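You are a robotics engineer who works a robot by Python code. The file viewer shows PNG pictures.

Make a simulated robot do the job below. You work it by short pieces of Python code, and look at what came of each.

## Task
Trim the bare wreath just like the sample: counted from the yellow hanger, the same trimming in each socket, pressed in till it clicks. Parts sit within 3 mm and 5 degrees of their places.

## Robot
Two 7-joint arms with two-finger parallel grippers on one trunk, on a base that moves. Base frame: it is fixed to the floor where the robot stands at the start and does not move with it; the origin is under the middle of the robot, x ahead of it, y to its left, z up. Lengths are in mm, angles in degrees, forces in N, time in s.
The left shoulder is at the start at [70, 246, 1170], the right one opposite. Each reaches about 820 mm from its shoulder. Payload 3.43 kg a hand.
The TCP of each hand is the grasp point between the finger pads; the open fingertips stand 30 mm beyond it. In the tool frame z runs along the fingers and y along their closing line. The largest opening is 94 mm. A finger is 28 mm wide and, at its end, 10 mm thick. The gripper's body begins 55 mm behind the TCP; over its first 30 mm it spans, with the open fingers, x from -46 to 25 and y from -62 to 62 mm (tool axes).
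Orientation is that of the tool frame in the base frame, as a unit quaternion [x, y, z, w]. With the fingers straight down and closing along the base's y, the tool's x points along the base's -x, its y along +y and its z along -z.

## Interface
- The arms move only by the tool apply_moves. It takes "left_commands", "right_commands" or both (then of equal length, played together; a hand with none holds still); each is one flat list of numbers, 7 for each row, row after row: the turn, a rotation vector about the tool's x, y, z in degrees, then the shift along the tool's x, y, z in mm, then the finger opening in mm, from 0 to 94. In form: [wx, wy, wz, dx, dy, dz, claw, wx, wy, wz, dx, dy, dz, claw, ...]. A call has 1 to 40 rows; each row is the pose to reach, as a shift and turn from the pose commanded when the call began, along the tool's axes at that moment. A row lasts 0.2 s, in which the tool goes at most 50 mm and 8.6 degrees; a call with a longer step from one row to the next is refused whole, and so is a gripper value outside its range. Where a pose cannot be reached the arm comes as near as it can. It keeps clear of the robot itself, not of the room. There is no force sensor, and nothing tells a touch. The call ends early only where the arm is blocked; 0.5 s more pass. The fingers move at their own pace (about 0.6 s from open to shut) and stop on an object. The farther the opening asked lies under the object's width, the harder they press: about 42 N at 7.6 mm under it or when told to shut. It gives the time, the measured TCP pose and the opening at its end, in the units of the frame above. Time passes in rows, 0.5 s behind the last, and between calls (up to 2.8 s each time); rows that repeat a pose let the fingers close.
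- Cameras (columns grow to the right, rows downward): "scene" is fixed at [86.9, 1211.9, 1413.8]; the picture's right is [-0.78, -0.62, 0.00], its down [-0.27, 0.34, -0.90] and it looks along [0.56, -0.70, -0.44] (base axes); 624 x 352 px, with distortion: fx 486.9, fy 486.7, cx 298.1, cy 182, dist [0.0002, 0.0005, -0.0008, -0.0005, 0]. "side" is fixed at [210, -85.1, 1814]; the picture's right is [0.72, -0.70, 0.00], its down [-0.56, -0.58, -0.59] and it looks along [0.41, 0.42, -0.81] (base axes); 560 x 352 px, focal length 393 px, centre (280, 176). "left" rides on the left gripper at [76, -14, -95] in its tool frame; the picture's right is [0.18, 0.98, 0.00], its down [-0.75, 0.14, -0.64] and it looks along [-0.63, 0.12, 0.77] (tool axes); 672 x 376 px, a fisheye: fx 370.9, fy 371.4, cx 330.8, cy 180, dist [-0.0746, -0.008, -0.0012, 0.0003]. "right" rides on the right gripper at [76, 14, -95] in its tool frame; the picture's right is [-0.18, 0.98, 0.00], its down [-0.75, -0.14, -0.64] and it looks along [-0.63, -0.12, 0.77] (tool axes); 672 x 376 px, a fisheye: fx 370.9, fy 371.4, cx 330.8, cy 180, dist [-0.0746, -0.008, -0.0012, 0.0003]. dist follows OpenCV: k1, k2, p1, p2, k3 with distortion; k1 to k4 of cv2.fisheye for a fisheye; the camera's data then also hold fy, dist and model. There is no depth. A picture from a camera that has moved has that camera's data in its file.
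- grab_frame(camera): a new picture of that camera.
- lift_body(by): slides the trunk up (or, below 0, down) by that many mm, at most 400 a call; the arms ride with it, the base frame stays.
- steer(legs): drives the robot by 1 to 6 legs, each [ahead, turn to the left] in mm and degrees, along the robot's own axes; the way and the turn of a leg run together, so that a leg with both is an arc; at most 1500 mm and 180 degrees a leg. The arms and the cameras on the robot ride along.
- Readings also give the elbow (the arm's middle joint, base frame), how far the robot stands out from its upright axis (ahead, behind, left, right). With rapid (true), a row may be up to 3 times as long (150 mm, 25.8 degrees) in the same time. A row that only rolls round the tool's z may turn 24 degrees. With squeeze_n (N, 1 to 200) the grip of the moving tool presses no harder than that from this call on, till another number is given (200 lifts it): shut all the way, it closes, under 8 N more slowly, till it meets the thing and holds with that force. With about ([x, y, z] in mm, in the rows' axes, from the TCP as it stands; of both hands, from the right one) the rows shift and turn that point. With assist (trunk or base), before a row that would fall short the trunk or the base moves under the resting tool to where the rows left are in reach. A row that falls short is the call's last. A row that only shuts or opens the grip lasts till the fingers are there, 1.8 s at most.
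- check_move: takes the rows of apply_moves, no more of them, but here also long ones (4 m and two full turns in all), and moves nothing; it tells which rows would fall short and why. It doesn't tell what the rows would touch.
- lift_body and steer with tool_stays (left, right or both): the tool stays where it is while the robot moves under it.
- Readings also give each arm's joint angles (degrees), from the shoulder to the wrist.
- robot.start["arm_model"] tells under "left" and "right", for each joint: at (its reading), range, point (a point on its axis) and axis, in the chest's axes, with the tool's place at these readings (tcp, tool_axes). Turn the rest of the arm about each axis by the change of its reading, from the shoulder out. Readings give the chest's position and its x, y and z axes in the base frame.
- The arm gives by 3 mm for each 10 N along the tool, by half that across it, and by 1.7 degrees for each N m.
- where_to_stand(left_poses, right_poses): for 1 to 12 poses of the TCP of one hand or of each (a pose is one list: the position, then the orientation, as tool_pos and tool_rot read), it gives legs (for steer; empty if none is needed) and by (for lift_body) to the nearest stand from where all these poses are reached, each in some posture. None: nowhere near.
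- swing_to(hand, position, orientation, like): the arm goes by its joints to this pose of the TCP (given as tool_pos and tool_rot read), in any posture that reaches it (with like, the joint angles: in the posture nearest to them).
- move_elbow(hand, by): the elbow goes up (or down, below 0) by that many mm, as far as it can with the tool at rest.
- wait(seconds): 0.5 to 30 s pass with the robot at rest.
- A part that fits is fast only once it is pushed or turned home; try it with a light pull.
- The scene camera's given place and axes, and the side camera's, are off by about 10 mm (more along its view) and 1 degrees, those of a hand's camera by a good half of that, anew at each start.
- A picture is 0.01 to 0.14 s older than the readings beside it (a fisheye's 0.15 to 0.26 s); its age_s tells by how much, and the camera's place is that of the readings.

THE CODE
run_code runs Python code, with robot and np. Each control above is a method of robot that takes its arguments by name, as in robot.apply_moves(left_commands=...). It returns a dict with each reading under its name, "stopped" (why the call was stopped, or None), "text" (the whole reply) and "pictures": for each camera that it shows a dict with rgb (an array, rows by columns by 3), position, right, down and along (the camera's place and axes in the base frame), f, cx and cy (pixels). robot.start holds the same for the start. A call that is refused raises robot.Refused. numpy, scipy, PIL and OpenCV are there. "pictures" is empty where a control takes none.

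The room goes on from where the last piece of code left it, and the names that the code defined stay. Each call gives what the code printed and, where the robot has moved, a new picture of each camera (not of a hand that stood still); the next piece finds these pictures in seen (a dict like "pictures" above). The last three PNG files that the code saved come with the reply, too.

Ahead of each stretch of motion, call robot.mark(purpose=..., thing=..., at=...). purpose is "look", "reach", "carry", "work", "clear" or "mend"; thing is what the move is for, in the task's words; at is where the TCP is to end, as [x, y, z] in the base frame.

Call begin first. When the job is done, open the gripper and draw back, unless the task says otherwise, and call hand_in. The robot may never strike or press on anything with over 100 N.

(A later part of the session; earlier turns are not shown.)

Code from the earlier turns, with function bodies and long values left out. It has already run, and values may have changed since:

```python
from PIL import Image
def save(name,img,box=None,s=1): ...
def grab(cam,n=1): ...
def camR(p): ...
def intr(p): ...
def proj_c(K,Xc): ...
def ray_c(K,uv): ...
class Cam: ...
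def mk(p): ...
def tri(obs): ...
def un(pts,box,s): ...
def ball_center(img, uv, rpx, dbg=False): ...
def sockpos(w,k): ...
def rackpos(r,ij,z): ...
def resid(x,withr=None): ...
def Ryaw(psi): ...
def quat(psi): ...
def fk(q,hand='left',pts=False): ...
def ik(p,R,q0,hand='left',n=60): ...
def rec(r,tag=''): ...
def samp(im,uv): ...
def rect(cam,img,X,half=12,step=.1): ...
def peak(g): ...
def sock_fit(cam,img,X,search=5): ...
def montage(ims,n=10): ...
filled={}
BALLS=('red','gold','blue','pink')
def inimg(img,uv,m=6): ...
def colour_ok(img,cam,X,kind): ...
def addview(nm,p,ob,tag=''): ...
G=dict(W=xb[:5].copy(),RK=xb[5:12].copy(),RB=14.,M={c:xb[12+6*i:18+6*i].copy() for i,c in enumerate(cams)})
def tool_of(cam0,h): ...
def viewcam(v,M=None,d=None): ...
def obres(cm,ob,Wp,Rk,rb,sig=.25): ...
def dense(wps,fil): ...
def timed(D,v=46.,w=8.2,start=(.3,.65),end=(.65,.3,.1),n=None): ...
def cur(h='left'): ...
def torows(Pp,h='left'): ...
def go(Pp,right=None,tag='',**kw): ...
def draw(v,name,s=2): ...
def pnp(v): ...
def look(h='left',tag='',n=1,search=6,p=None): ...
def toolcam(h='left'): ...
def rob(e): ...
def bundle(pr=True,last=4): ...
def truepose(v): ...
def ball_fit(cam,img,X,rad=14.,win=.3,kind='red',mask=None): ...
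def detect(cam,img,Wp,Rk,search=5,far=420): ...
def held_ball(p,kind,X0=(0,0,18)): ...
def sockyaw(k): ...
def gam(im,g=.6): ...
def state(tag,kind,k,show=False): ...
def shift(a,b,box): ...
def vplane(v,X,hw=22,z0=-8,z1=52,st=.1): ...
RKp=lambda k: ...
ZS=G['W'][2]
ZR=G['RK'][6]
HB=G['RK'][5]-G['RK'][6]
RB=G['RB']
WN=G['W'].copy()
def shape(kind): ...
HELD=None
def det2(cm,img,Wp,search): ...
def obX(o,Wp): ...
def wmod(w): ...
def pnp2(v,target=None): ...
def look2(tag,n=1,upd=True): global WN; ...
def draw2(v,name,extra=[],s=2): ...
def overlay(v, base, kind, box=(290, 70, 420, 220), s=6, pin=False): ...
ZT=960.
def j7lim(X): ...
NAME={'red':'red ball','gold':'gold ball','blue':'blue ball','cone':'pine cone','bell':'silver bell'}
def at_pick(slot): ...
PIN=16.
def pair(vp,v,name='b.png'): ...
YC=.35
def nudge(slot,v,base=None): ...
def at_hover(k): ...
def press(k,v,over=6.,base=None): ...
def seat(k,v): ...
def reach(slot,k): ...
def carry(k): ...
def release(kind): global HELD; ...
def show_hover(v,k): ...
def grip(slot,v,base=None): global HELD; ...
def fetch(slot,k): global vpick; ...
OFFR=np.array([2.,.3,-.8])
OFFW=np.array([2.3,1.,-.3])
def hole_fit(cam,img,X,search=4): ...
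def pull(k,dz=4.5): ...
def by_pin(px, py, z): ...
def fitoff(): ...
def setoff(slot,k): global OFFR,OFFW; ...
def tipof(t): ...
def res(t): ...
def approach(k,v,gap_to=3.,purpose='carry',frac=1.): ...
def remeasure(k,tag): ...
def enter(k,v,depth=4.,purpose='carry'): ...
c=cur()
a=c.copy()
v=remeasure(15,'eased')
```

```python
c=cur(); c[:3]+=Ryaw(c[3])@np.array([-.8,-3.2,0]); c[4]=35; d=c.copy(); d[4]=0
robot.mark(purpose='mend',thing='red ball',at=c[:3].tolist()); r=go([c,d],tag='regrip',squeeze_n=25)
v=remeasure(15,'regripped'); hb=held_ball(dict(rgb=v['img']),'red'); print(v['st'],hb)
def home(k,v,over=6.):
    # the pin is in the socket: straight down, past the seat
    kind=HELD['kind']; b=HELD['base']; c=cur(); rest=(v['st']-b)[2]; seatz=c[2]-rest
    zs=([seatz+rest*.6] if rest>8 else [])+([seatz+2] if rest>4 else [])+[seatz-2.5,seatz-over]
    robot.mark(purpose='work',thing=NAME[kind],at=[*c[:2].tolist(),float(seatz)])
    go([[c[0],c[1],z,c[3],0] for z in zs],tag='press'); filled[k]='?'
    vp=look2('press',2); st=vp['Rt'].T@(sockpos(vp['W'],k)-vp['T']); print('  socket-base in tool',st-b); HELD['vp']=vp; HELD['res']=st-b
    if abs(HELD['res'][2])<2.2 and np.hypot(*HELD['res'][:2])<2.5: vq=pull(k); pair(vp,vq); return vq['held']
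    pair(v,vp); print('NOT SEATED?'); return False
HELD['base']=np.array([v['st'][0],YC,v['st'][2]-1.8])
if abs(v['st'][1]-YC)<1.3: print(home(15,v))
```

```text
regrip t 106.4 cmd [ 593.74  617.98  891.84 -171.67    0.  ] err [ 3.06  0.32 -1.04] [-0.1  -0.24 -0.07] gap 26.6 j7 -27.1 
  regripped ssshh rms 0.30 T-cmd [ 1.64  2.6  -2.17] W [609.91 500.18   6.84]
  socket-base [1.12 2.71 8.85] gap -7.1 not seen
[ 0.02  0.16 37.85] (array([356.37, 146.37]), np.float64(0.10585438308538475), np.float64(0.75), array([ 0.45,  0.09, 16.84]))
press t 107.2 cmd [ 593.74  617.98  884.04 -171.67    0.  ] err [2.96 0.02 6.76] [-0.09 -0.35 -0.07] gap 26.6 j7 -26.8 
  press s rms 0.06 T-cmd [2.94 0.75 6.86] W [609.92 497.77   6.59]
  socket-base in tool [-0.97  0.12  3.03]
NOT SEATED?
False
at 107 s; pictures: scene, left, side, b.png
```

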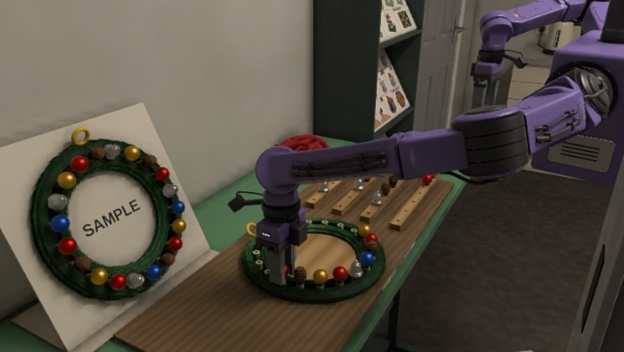

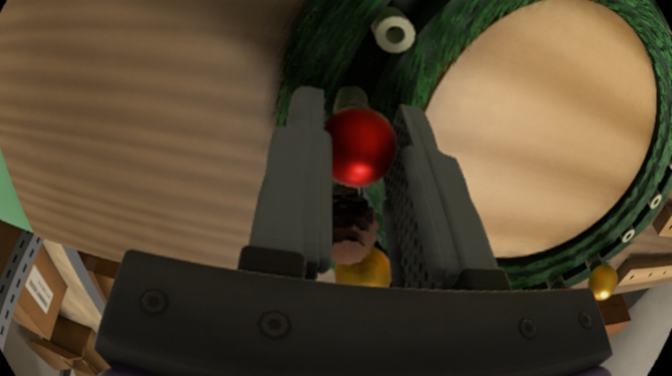

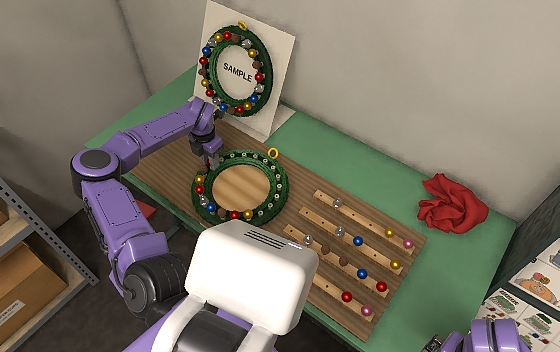

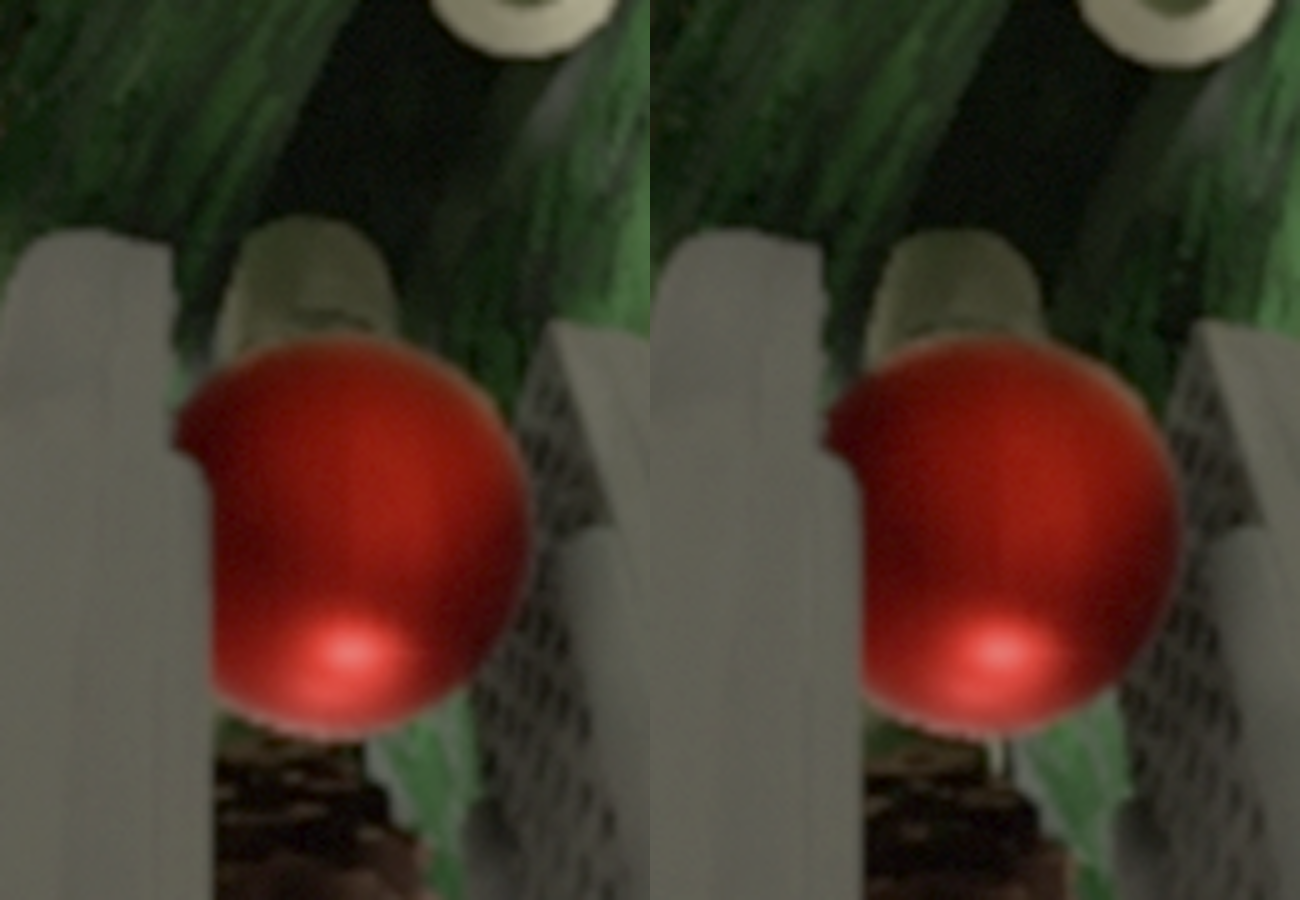

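```python
HELD['vp']['T'][2]=ZS+35.9
vq=pull(15); pair(HELD['vp'],vq)
```

```text
pull t 108.5 cmd [ 593.74  617.98  892.22 -171.67    0.  ] err [3.16 0.02 0.18] [-0.22 -0.13 -0.07] gap 26.6 j7 -27.2 
  pull s rms 0.04 T-cmd [ 3.27  1.88 -0.42] W [609.98 498.49   6.63]
  wreath shift by the socket [0.13 0.12] (about -3 px if loose) others [('s', 16, [0.2, 0.1])]
  HOLDS
at 109 s; pictures: scene, side, b.png
```

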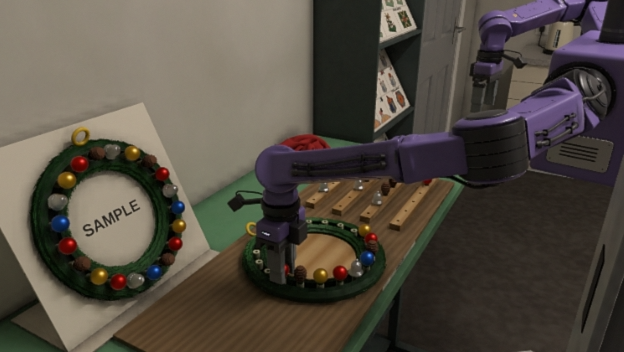

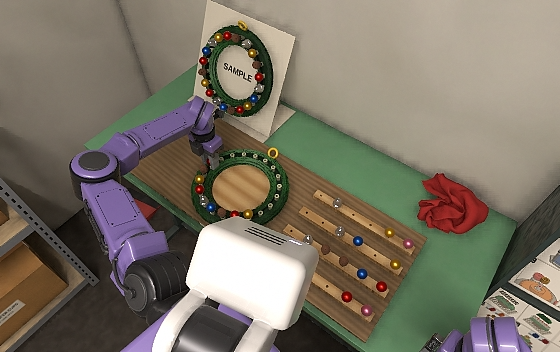

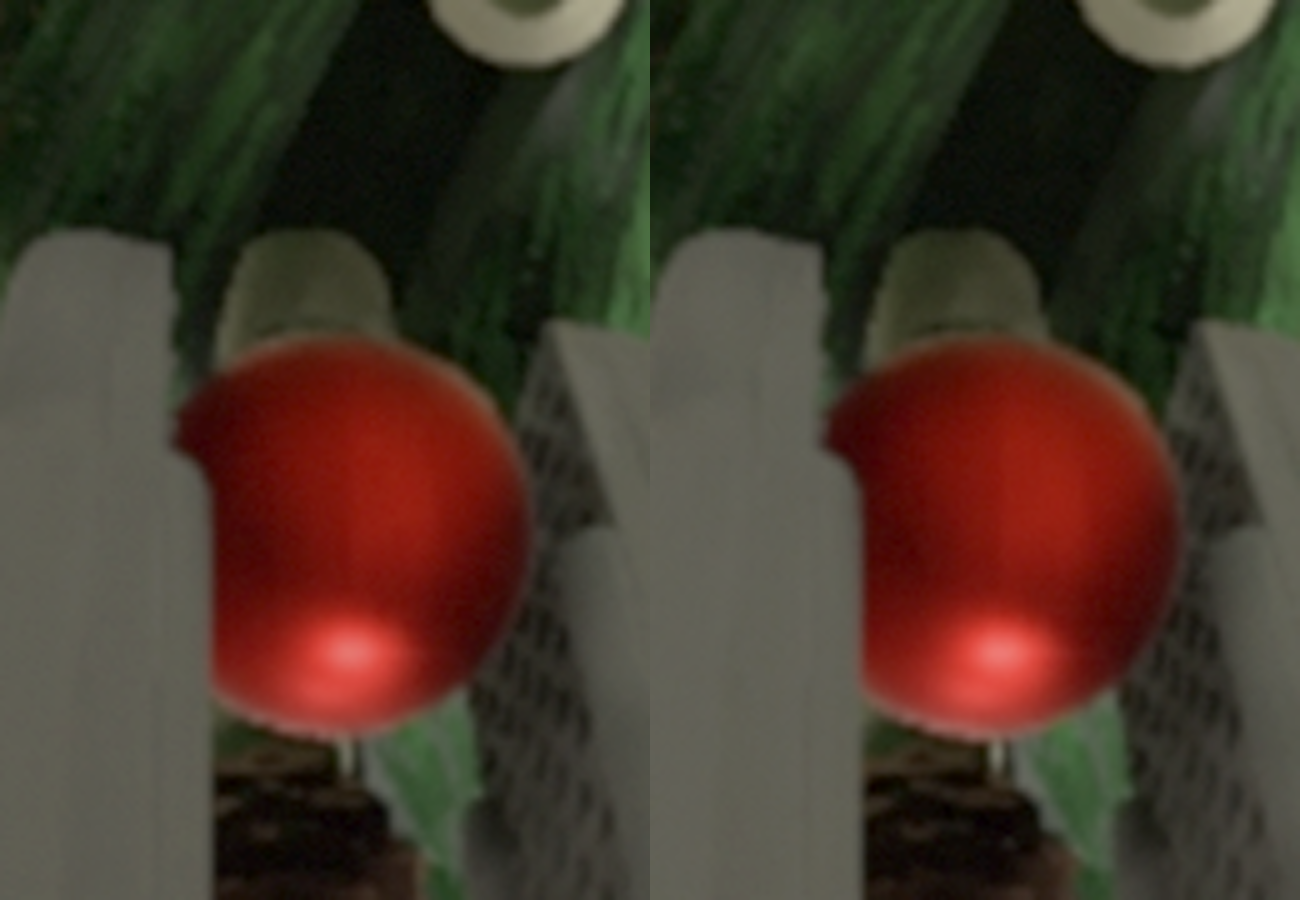

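```python
def det2(cm,img,Wp,search):
    ob=detect(cm,img,Wp,G['RK'],search)
    for k,kind in filled.items():
        if kind not in BALLS: continue
        X=sockpos(Wp,k)+[0,0,HB]; u0=cm.proj(X)[0]
        if not inimg(img,u0,4) or (X-cm.C)@cm.R[:,2]<10: continue
        uv,al,q=ball_fit(cm,img,X,RB,.4 if search>3 else .25,kind); D=np.linalg.norm(X-cm.C); Xn=cm.C+cm.ray(uv)[0]*D
        if q>.5 and abs(D*np.sin(al)/RB-1)<.07 and colour_ok(img,cm,Xn,kind)>.68 and inimg(img,uv,al*cm.K['f']*.6): ob.append(('p',k,uv,al))
    if HELD: ob=[o for o in ob if o[0]=='s' or np.hypot(*(o[2]-[357,146]))>50]
    return ob
def carry(k):
    kind=HELD['kind']; c=cur(); ps=sockyaw(k); b=HELD['base']; tgt=sockpos(WN,k)-Ryaw(ps)@(b+[0,0,PIN+6.5])-OFFW
    zt=ZT+b[2]-36; up=tgt+[0,0,7]
    PL=timed(dense([c,[c[0],c[1],zt,c[3],0],[tgt[0],tgt[1],zt,ps,0],[*up,ps,0]],[(40,40),(40,22)]),start=(.2,.5,.8),end=(.75,.55,.35,.17))
    PL=np.vstack([PL,[[*(tgt+[0,0,z]),ps,0] for z in (3.6,1.4,0)]])
    t=robot.check_move(left_commands=torows(PL))['text']
    if not t.startswith('every row'): print(PL); raise RuntimeError(t)
    robot.mark(purpose='carry',thing=NAME[kind],at=tgt.tolist()); r=go(PL,tag='carry')
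    if abs(r['left_finger_gap']-HELD['gap'])>1.5: raise RuntimeError('gap changed')
    return at_hover(k)
def setoff(slot,k):
    global OFFR,OFFW
    co=fitoff()[0]; f_=lambda X:np.r_[1,(X[:2]-[620,350])/100]@co
    OFFR=f_(rackpos(G['RK'],slot,ZR)); OFFW=f_(sockpos(WN,k))-[0,.4,0]; OFFR[2]=-1.0; OFFW[2]=-1.0
def home(k,v,over=6.):
    kind=HELD['kind']; b=HELD['base']; c=cur(); rest=(v['st']-b)[2]; seatz=c[2]-rest
    zs=([seatz+rest*.6] if rest>8 else [])+([seatz+2] if rest>4 else [])+[seatz-2.5,seatz-over]
    robot.mark(purpose='work',thing=NAME[kind],at=[*c[:2].tolist(),float(seatz)])
    go([[c[0],c[1],z,c[3],0] for z in zs],tag='press'); filled[k]='?'
    vp=look2('press',2); st=vp['Rt'].T@(sockpos(vp['W'],k)-vp['T']); print('  socket-base in tool',st-b); HELD['vp']=vp; HELD['res']=st-b
    if abs(HELD['res'][2])<3.2 and np.hypot(*HELD['res'][:2])<2.5:
        vp['T'][2]-=HELD['res'][2]*.6; vq=pull(k,4.8); pair(vp,vq); return vq['held']
    pair(v,vp); print('NOT SEATED?'); return False
def place(k,v):
    e=v['st']-HELD['base']
    if np.hypot(*e[:2])>1.1: v=approach(k,v,3.)
    e=v['st']-HELD['base']
    if np.hypot(*e[:2])>1.3: show_hover(v,k); print('still off'); globals()['v']=v; return False
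    v=enter(k,v,5.); globals()['v']=v; e=v['e']
    if np.hypot(*e[:2])>1.5 or e[2]-PIN>-3.2: show_hover(v,k); print('NOT IN?'); return False
    return home(k,v)
release('red'); setoff((2,3),16); print(OFFR,OFFW); v=fetch((2,3),16)
```

```text
open t 109.9 cmd [ 593.74  617.98  892.22 -171.67   44.  ] err [4.86 0.32 0.08] [-0.22 -0.13 -0.07] gap 44.3 j7 -27.0 
  spring-back px [-4.36 -2.7 ]
[ 1.77 -0.89 -1.  ] [ 3.71  2.46 -1.  ]
reach t 113.8 cmd [ 708.57  123.82  880.87 -135.     44.  ] err [ 2.03 -0.82 -0.57] [ 0.06  0.15 -0.08] gap 44.3 j7 79.2 
  pick hhb rms 0.26 T-cmd [ 1.37 -1.83 -0.67] W [609.91 500.18   6.84]
  hole in tool [ 0.95 -0.31 36.33]
  by ball [ 0.91 -0.47 36.33] size [-0.28 -0.09 38.14] 0.54
close t 115.0 cmd [ 707.99  124.41  880.87 -135.      0.  ] err [ 2.01 -1.61 -2.07] [ 0.21  0.09 -0.08] gap 26.1 j7 79.2 
  closed hhb rms 0.31 T-cmd [ 1.78 -1.57 -2.91] W [609.91 500.18   6.84]
  hole in tool [ 0.49  0.36 34.09]
carry t 119.5 cmd [ 629.22  617.02  909.41 -189.67    0.  ] err [ 2.48 -0.62 -1.01] [-0.22  0.13 -0.2 ] gap 26.1 j7 -45.7 
  hover ssspp rms 0.22 T-cmd [ 3.6   0.15 -1.58] W [610.73 499.     6.82]
  held [ 0.49  0.35 34.09] by ball [ 0.51  0.3  34.09] size [ 3.17 -0.59 30.13] 0.57
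  socket in tool [ 1.46 -0.96 56.01] seen base [ 0.51  0.3  34.09]
at 119 s; pictures: scene, left, side, c.png
```

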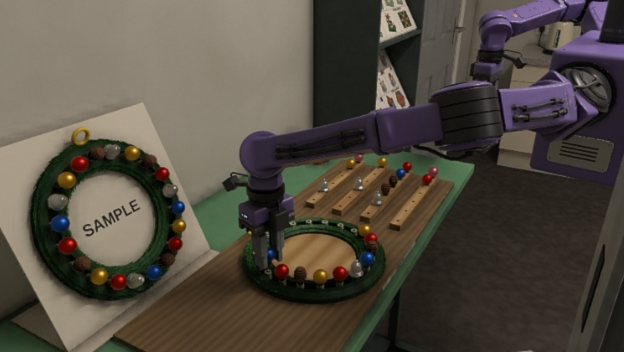

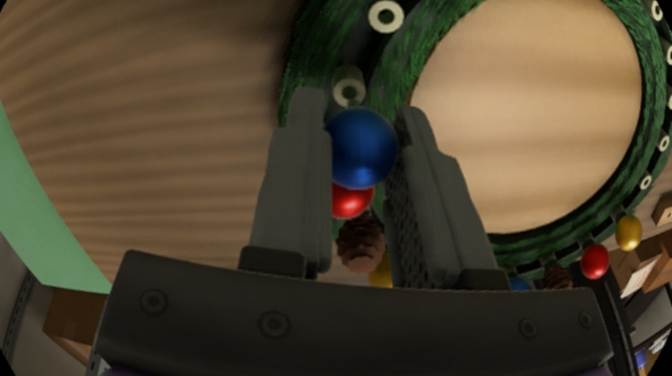

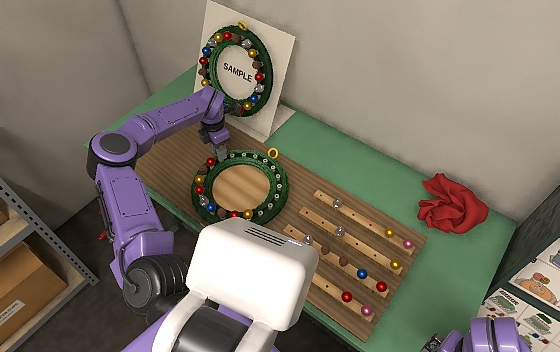

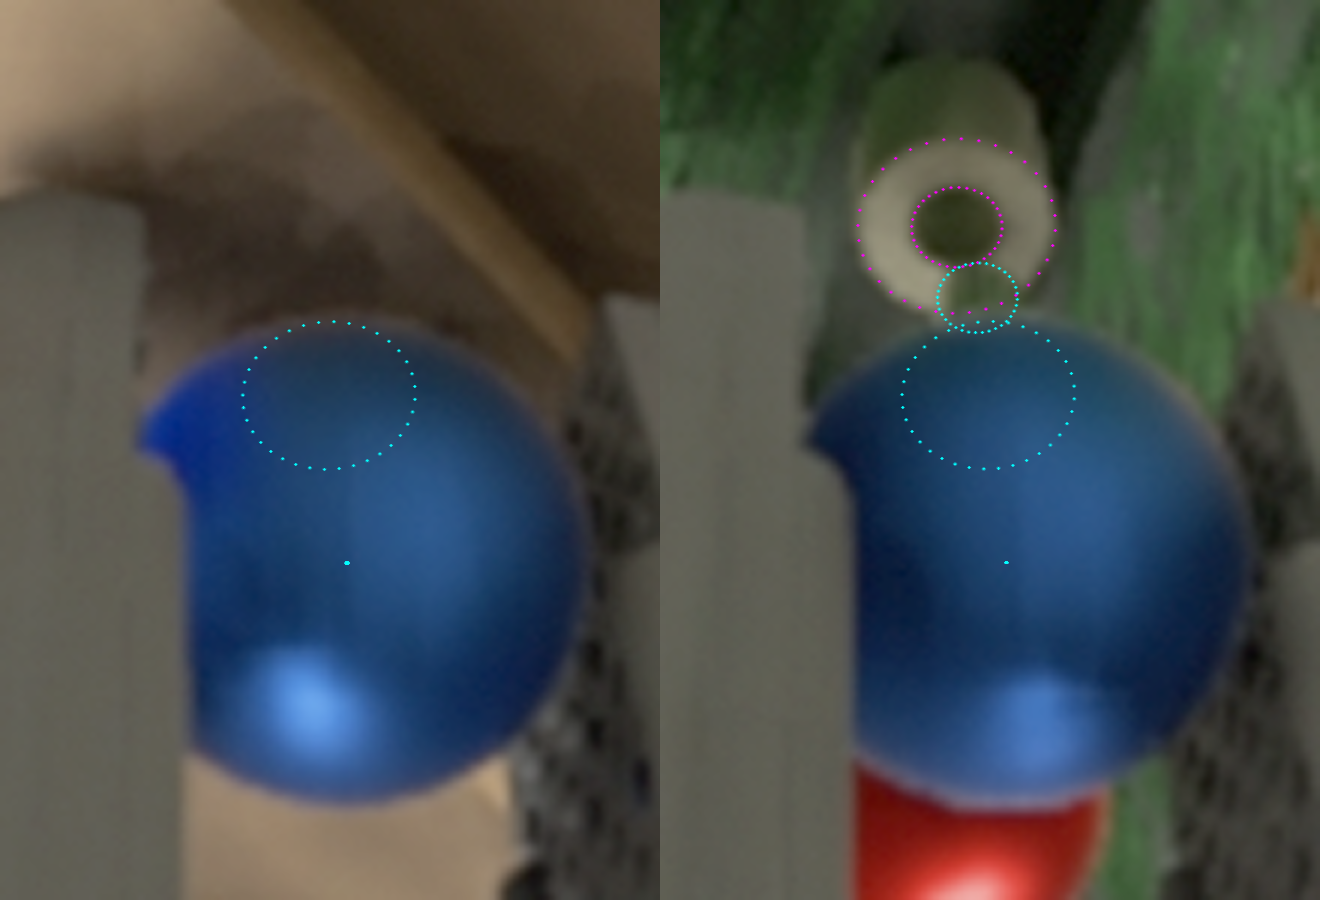

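```python
ok=place(16,v); print(ok)
```

```text
dv [  1.08   1.08 -21.92]
near t 120.2 cmd [ 630.3   618.09  906.49 -189.67    0.  ] err [ 3.5  -1.49  0.71] [-0.1   0.12 -0.2 ] gap 26.1 j7 -45.7 
  near ssspp rms 0.19 T-cmd [ 3.01 -0.09 -0.92] W [610.4  499.28   6.82]
  socket-base [ 0.21 -0.59 19.66] gap 3.7 seen
  dv [  0.25   0.54 -19.66]
enter t 121.1 cmd [ 630.55  618.63  897.83 -189.67    0.  ] err [ 3.85 -1.73 -0.03] [-0.1   0.12 -0.2 ] gap 26.1 j7 -45.6 
  in ssp rms 0.12 T-cmd [ 3.7  -0.22  0.21] W [611.08 498.92   6.87]
  socket-base [-0.02  0.2  12.13] gap -3.9 not seen
press t 122.2 cmd [ 630.55  618.63  879.7  -189.67    0.  ] err [ 3.45 -2.83  8.2 ] [-0.01 -0.11 -0.09] gap 26.1 j7 -45.1 
  press ssp rms 0.24 T-cmd [ 2.57 -0.62  6.24] W [610.39 498.73   6.9 ]
  socket-base in tool [0.13 0.1  0.03]
pull t 123.2 cmd [ 630.55  618.63  890.72 -189.67    0.  ] err [ 4.35 -1.43 -0.92] [ 0.11 -0.01 -0.09] gap 26.1 j7 -44.9 
  pull sspp rms 0.39 T-cmd [ 3.7   0.48 -3.79] W [610.68 499.74   6.69]
  wreath shift by the socket [0.25 0.11] (about -3 px if loose) others [('s', 6, [-0.5, -0.2]), ('s', 17, [0.2, 0.1]), ('p', 8, [-0.7, -0.4])]
  HOLDS
True
at 123 s; pictures: scene, left, side, b.png
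```

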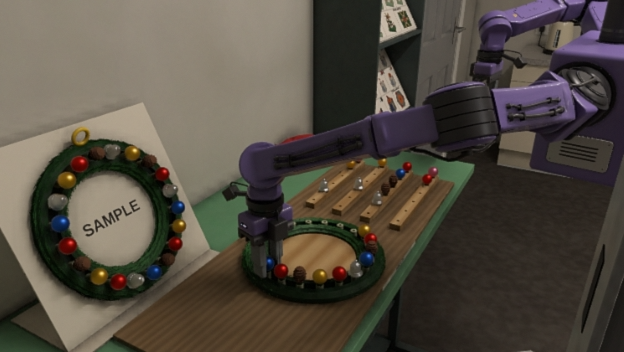

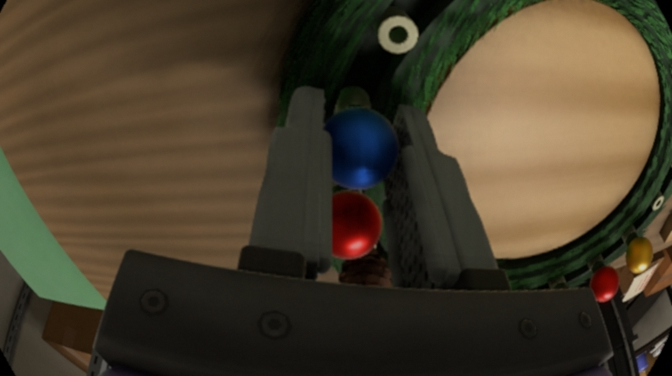

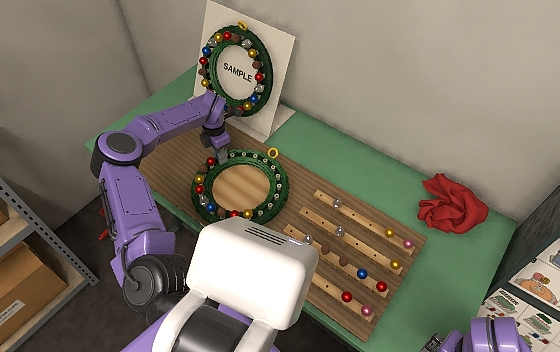

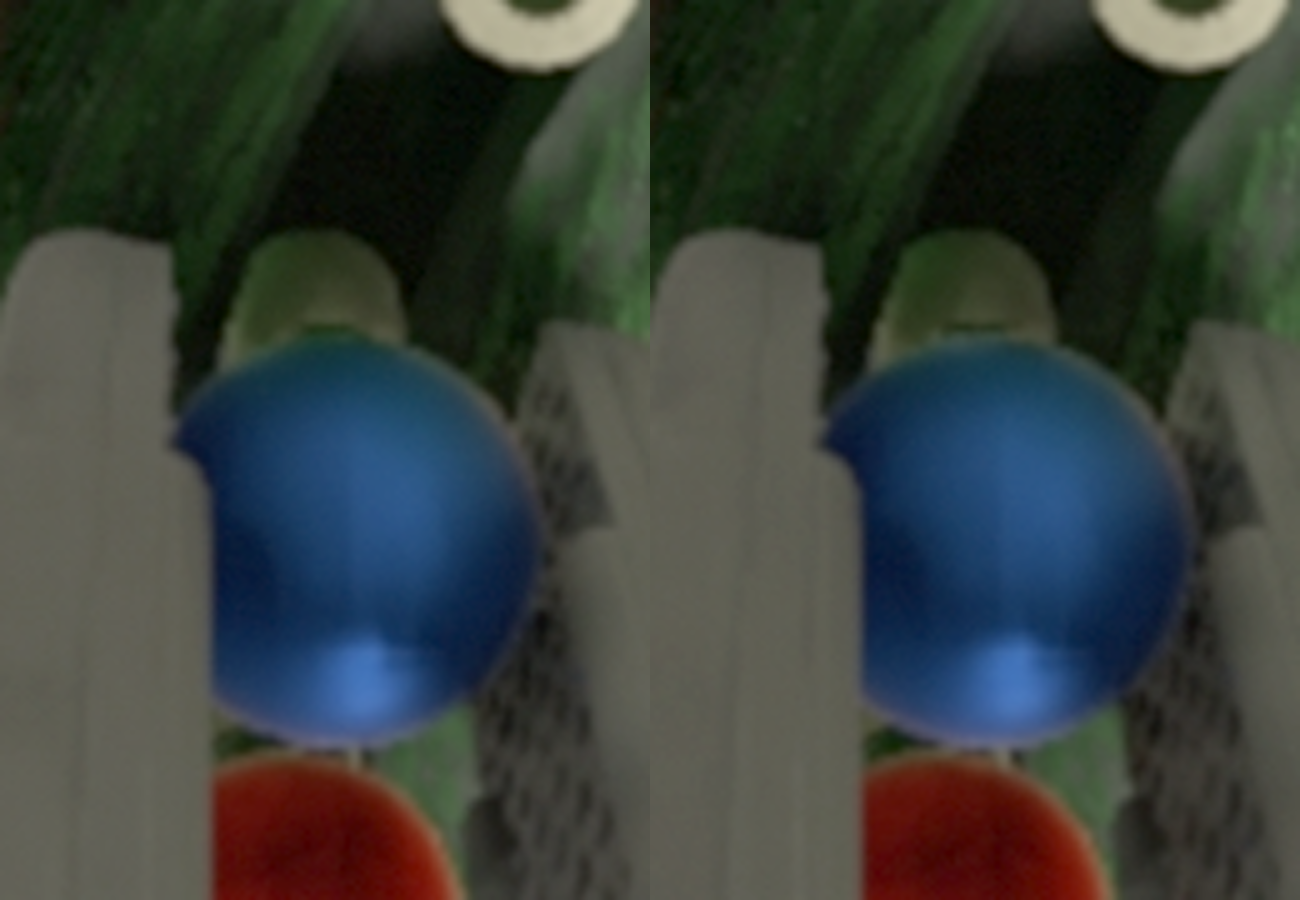

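```python
def setoff(slot,k):
    global OFFR,OFFW
    co=fitoff()[0]; f_=lambda X:np.r_[1,(X[:2]-[620,350])/100]@co
    OFFR=f_(rackpos(G['RK'],slot,ZR)); OFFR[2]=-1.0; OFFW=np.array([3.,.5,-1.2])
release('blue'); setoff((3,1),17); v=fetch((3,1),17); draw2(v,'a.png')
```

```text
open t 123.7 cmd [ 630.55  618.63  890.72 -189.67   44.  ] err [ 3.75  0.97 -0.32] [ 0.23 -0.02 -0.09] gap 44.0 j7 -45.0 
  spring-back px [-0.62 -1.59]
reach t 127.6 cmd [ 765.92  245.56  886.87 -108.67   44.  ] err [ 1.68 -1.06 -0.17] [-0.13  0.19  0.12] gap 44.0 j7 83.2 
  pick hhhhhhh rms 0.18 T-cmd [ 2.26 -0.67 -0.51] W [610.68 499.74   6.69]
  hole in tool [ 1.04  0.61 42.48]
close t 128.7 cmd [ 765.92  245.56  886.87 -108.67    0.  ] err [ 1.58 -2.56  2.73] [0.   0.   0.12] gap 19.2 j7 83.1 
  closed hhhhh rms 0.20 T-cmd [ 2.07 -0.75  0.28] W [610.68 499.74   6.69]
  hole in tool [ 1.15  0.64 43.27]
carry t 132.9 cmd [667.85 604.04 918.79 -27.67   0.  ] err [ 3.35 -1.14  0.01] [ 0.11 -0.03 -0.1 ] gap 19.2 j7 116.1 
  hover sssssshhhhh rms 0.37 T-cmd [ 2.57  0.36 -1.31] W [611.81 500.08   6.62]
  socket in tool [-0.22  1.33 65.67] NOT SEEN base [ 1.15  0.35 43.27]
at 133 s; pictures: scene, left, side, c.png, a.png
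```

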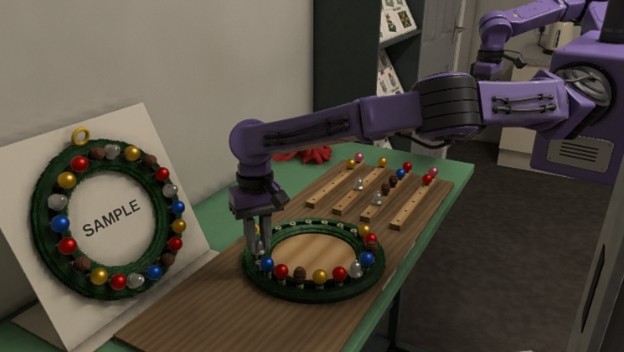

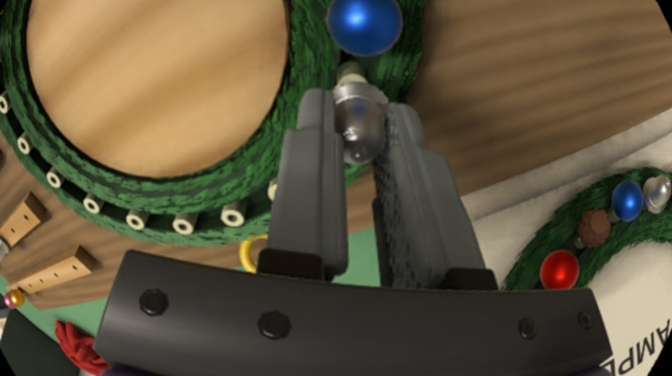

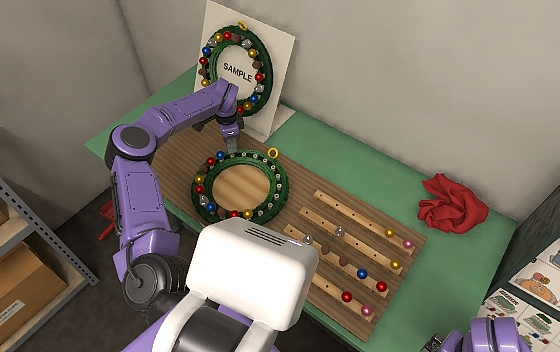

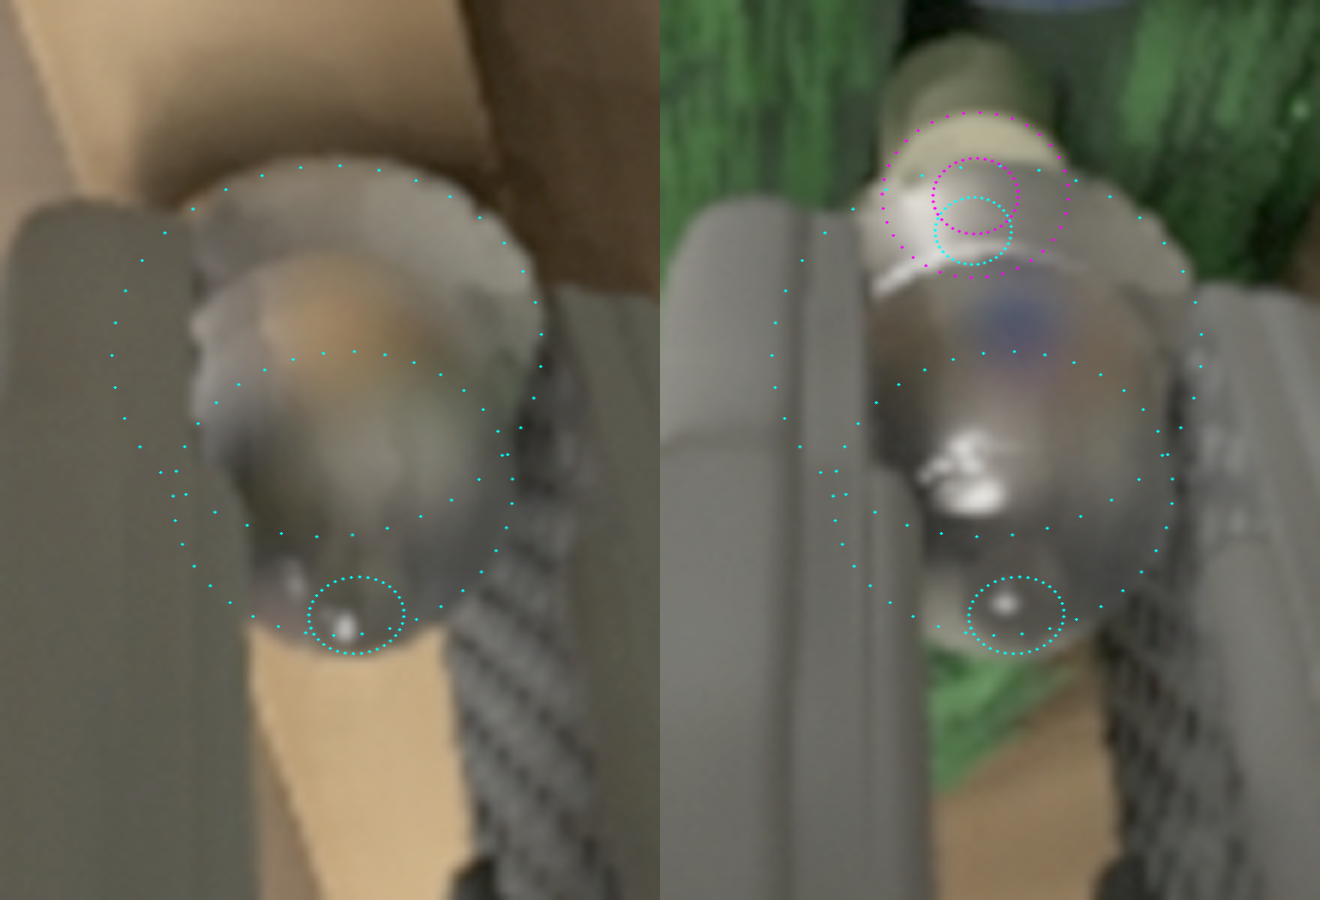

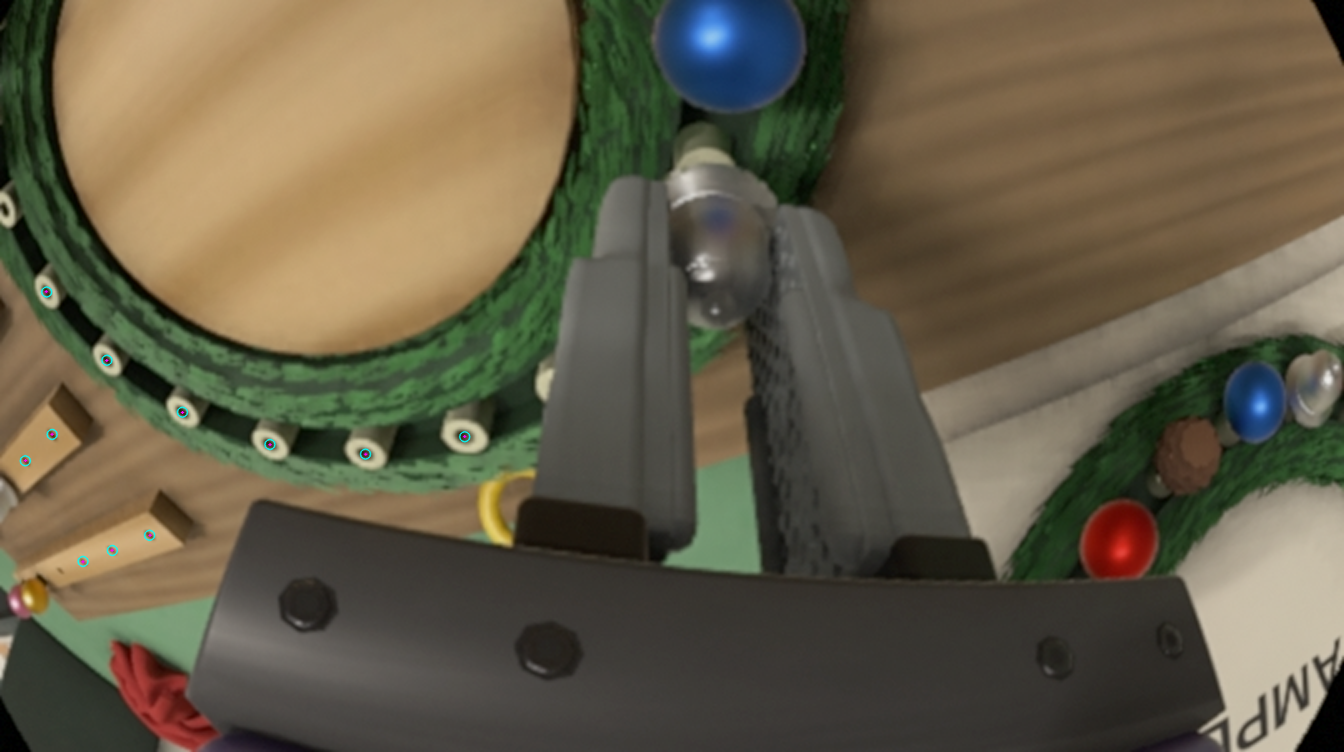

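```python
HELD['base']=np.array([1.35,.3,43.3])
ok=place(17,v); print(ok)
if ok: release('bell'); setoff((3,4),18); v=fetch((3,4),18)
```

```text
dv [  1.87   0.23 -22.36]
near t 133.6 cmd [669.72 604.28 915.43 -27.67   0.  ] err [ 4.38 -1.48  0.87] [ 0.11 -0.03 -0.1 ] gap 19.2 j7 116.0 
  near sssssshhhhh rms 0.52 T-cmd [1.82 0.96 0.08] W [611.42 500.55   6.65]
  socket-base [-0.25  0.14 20.39] gap 4.4 not seen
  dv [  0.3    0.01 -20.39]
enter t 134.5 cmd [669.72 604.28 906.04 -27.67   0.  ] err [ 3.18 -0.88  0.06] [ 0.22 -0.05 -0.1 ] gap 19.2 j7 116.5 
  in sssssshhhh rms 0.43 T-cmd [3.07 0.09 1.01] W [612.14 499.72   6.55]
  socket-base [-0.05 -0.25 11.93] gap -4.1 not seen
press t 135.6 cmd [669.72 604.28 888.11 -27.67   0.  ] err [ 4.38 -1.48  9.69] [ 0.28 -0.3   0.01] gap 19.2 j7 116.4 
  press ssssshhhhp rms 0.33 T-cmd [2.   0.04 7.55] W [611.63 499.7    6.64]
  socket-base in tool [-0.25 -0.    0.54]
pull t 136.6 cmd [669.72 604.28 900.13 -27.67   0.  ] err [ 5.98 -1.28 -1.03] [ 0.42 -0.22 -0.1 ] gap 19.2 j7 116.9 
  pull ssssshhh rms 0.54 T-cmd [ 2.56  0.51 -4.11] W [612.44 500.14   6.37]
  wreath shift by the socket [-0.13 -0.34] (about -3 px if loose) others [('s', 0, [-0.3, -0.1]), ('s', 1, [-0.2, -0.2]), ('s', 2, [-0.2, -0.3]), ('s', 3, [-0.1, -0.6]), ('s', 4, [0.0, -0.7])]
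  HOLDS
True
open t 137.1 cmd [669.72 604.28 900.13 -27.67  44.  ] err [ 4.58 -1.28  1.07] [0.03 0.11 0.01] gap 44.2 j7 116.3 
  spring-back px [ 0.39 -2.44]
reach t 141.5 cmd [791.12  79.28 880.87 -45.48  44.  ] err [ 1.88 -1.38  0.53] [-0.21  0.09  0.05] gap 44.2 j7 152.2 
  pick bhb rms 0.29 T-cmd [ 1.56 -3.1  -2.25] W [612.44 500.14   6.37]
  hole in tool [ 0.85  1.71 34.75]
  by ball [ 1.    1.63 34.75] size [ 0.77  1.71 35.09] 0.92
close t 142.5 cmd [792.03  80.18 880.87 -45.48   0.  ] err [ 2.87 -2.08 -0.57] [-0.06  0.15 -0.06] gap 26.3 j7 151.7 
  closed bhb rms 0.49 T-cmd [ 1.18 -2.62 -2.33] W [612.44 500.14   6.37]
  hole in tool [ 0.18  0.34 34.67]
carry t 146.9 cmd [698.84 580.91 910.19 -45.67   0.  ] err [ 2.76 -1.51 -0.89] [-0.11  0.04 -0.13] gap 26.3 j7 99.9 
  hover ssssssshhh rms 0.45 T-cmd [ 1.71  1.63 -0.72] W [611.78 500.98   6.59]
  held [ 0.18  0.35 34.67] by ball [ 0.42  0.39 34.67] size [ 0.82  0.26 34.08] 0.74
  socket in tool [ 0.03  0.72 57.65] seen base [ 0.42  0.39 34.67]
at 147 s; pictures: scene, left, side, b.png, c.png
```

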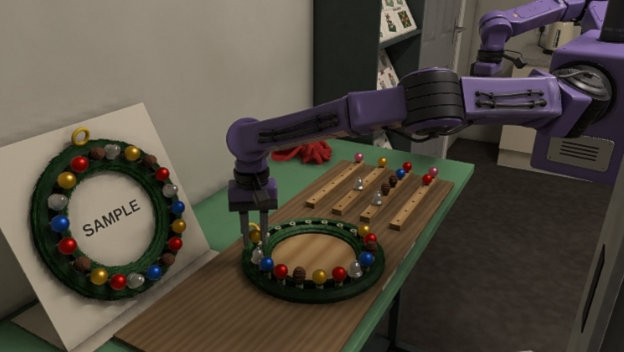

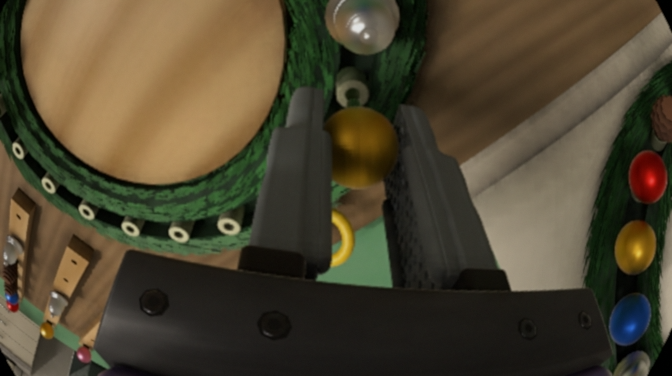

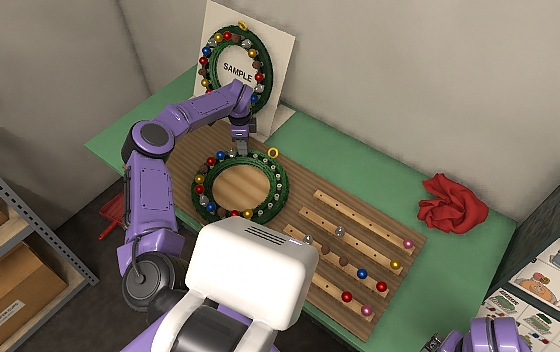

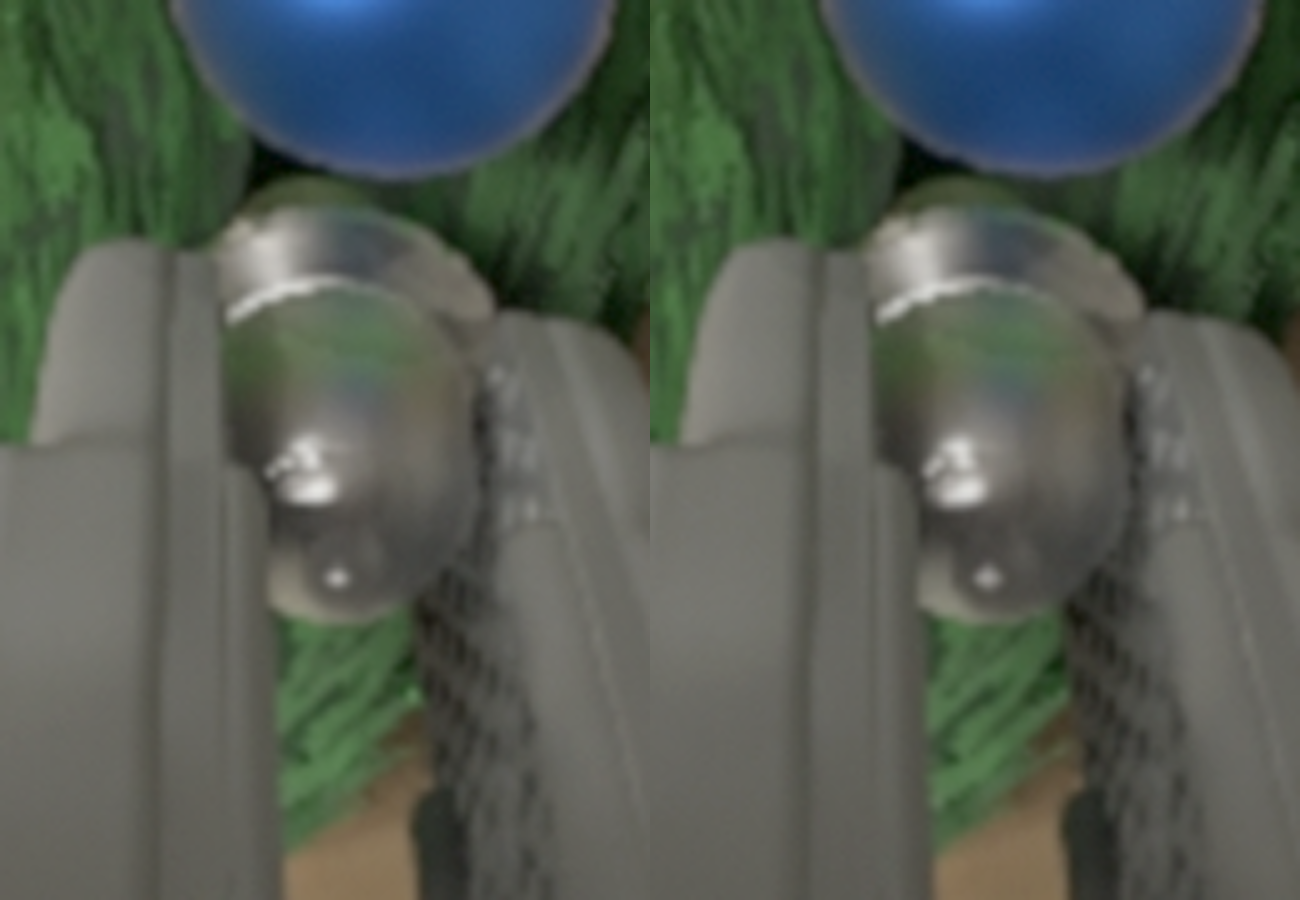

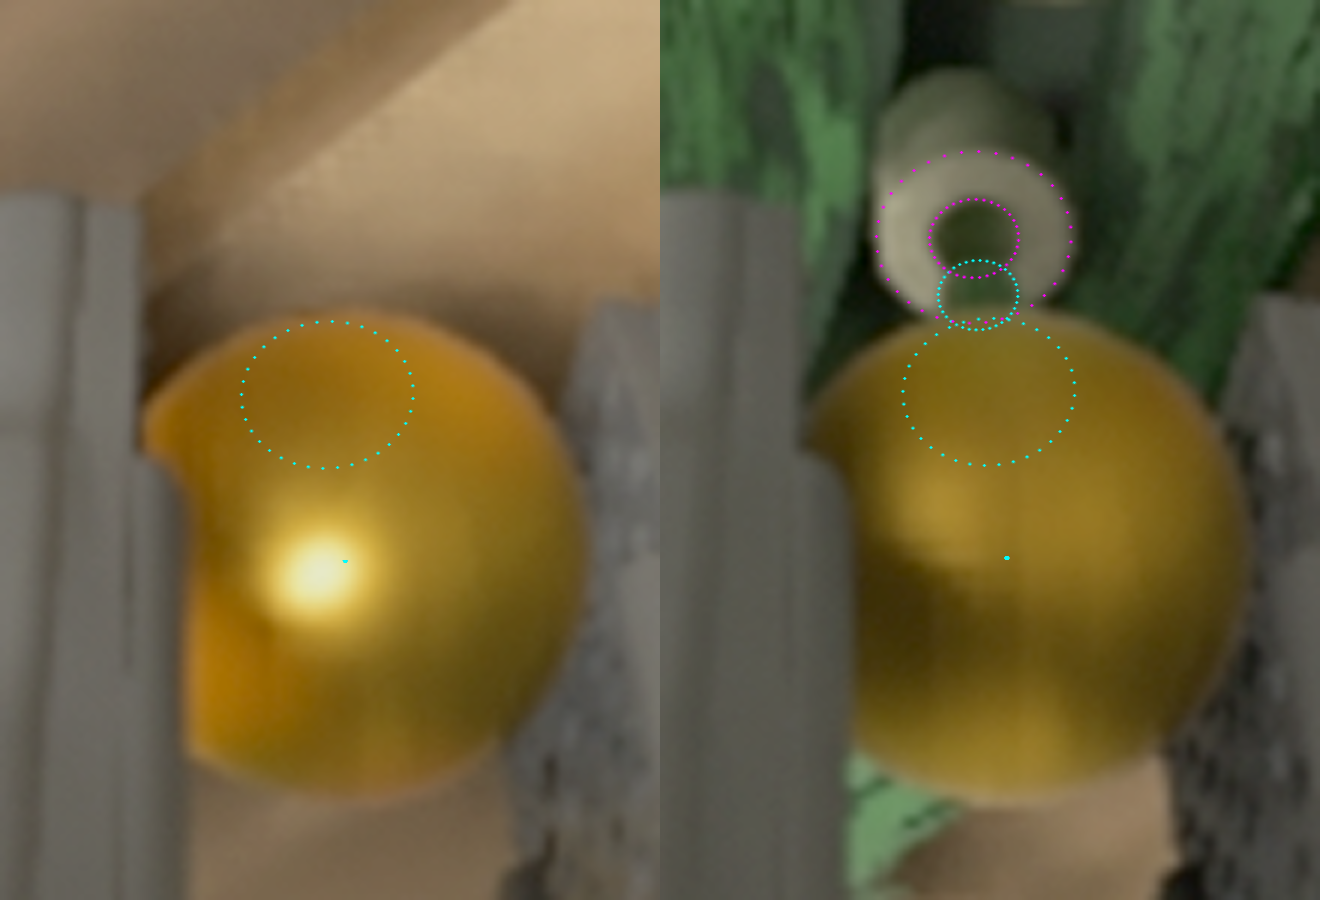

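```python
ok=place(18,v); print(ok)
if ok: release('gold'); setoff((1,5),19); OFFW=np.array([2.,1.2,-1.]); v=fetch((1,5),19)
```

```text
dv [  0.48  -0.09 -22.98]
enter t 147.8 cmd [699.32 580.82 898.21 -45.67   0.  ] err [ 2.48 -0.62  0.59] [-0.11  0.04 -0.13] gap 26.3 j7 100.0 
  in ssssshhh rms 0.37 T-cmd [ 1.83  1.15 -0.12] W [611.74 500.6    6.66]
  socket-base [ 0.32  0.01 11.6 ] gap -4.4 not seen
press t 148.9 cmd [699.32 580.82 880.61 -45.67   0.  ] err [ 2.78 -0.32  6.49] [ 0.21 -0.09  0.02] gap 26.3 j7 99.9 
  press sssshh rms 0.74 T-cmd [1.92 0.28 6.12] W [612.1  499.68   6.56]
  socket-base in tool [-0.16 -0.02  0.25]
pull t 149.9 cmd [699.32 580.82 891.39 -45.67   0.  ] err [ 3.48 -0.72 -0.79] [ 0.21 -0.09  0.02] gap 26.3 j7 100.6 
  pull sssshh rms 0.53 T-cmd [ 2.35  0.67 -3.8 ] W [613.21 499.87   6.14]
  wreath shift by the socket [-0.31 -0.18] (about -3 px if loose) others [('s', 1, [-0.1, -0.3]), ('s', 3, [0.3, -0.4]), ('s', 4, [0.3, -0.7]), ('s', 5, [0.4, -0.8]), ('h', (2, 0), [0.4, -0.8])]
  HOLDS
True
open t 150.4 cmd [699.32 580.82 891.39 -45.67  44.  ] err [ 4.38 -0.92  0.11] [ 0.32 -0.13  0.02] gap 44.5 j7 100.6 
  spring-back px [-1.7  -4.15]
reach t 155.0 cmd [651.2    2.51 880.87 -78.63  44.  ] err [ 0.8  -1.61 -0.07] [ 0.    0.   -0.09] gap 44.5 j7 152.6 
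  pick bhbh rms 0.27 T-cmd [ 0.23 -2.68 -2.13] W [613.21 499.87   6.14]
  hole in tool [ 0.46  0.41 34.87]
  by ball [ 0.32  0.37 34.87] size [ 1.    0.14 33.85] 0.97
close t 156.1 cmd [651.2    2.51 880.87 -78.63   0.  ] err [ 2.2  -1.01  0.73] [ 0.    0.   -0.09] gap 26.2 j7 152.5 
  closed hbh rms 0.28 T-cmd [ 0.02 -2.96 -2.15] W [613.21 499.87   6.14]
  hole in tool [ 0.67  0.74 34.84]
carry t 160.7 cmd [721.76 547.47 910.16 -63.67   0.  ] err [ 3.24 -0.87 -0.46] [-0.02 -0.26 -0.34] gap 26.2 j7 85.9 
  hover sssssshhhhbh rms 0.51 T-cmd [ 3.22  0.83 -1.45] W [612.03 500.9    6.59]
  held [ 0.67  0.35 34.84] by ball [ 0.57  0.41 34.84] size [ 2.01 -0.08 32.69] 0.76
  socket in tool [ 4.01 -1.28 56.89] seen base [ 0.57  0.41 34.84]
at 161 s; pictures: scene, left, side, b.png, c.png
```

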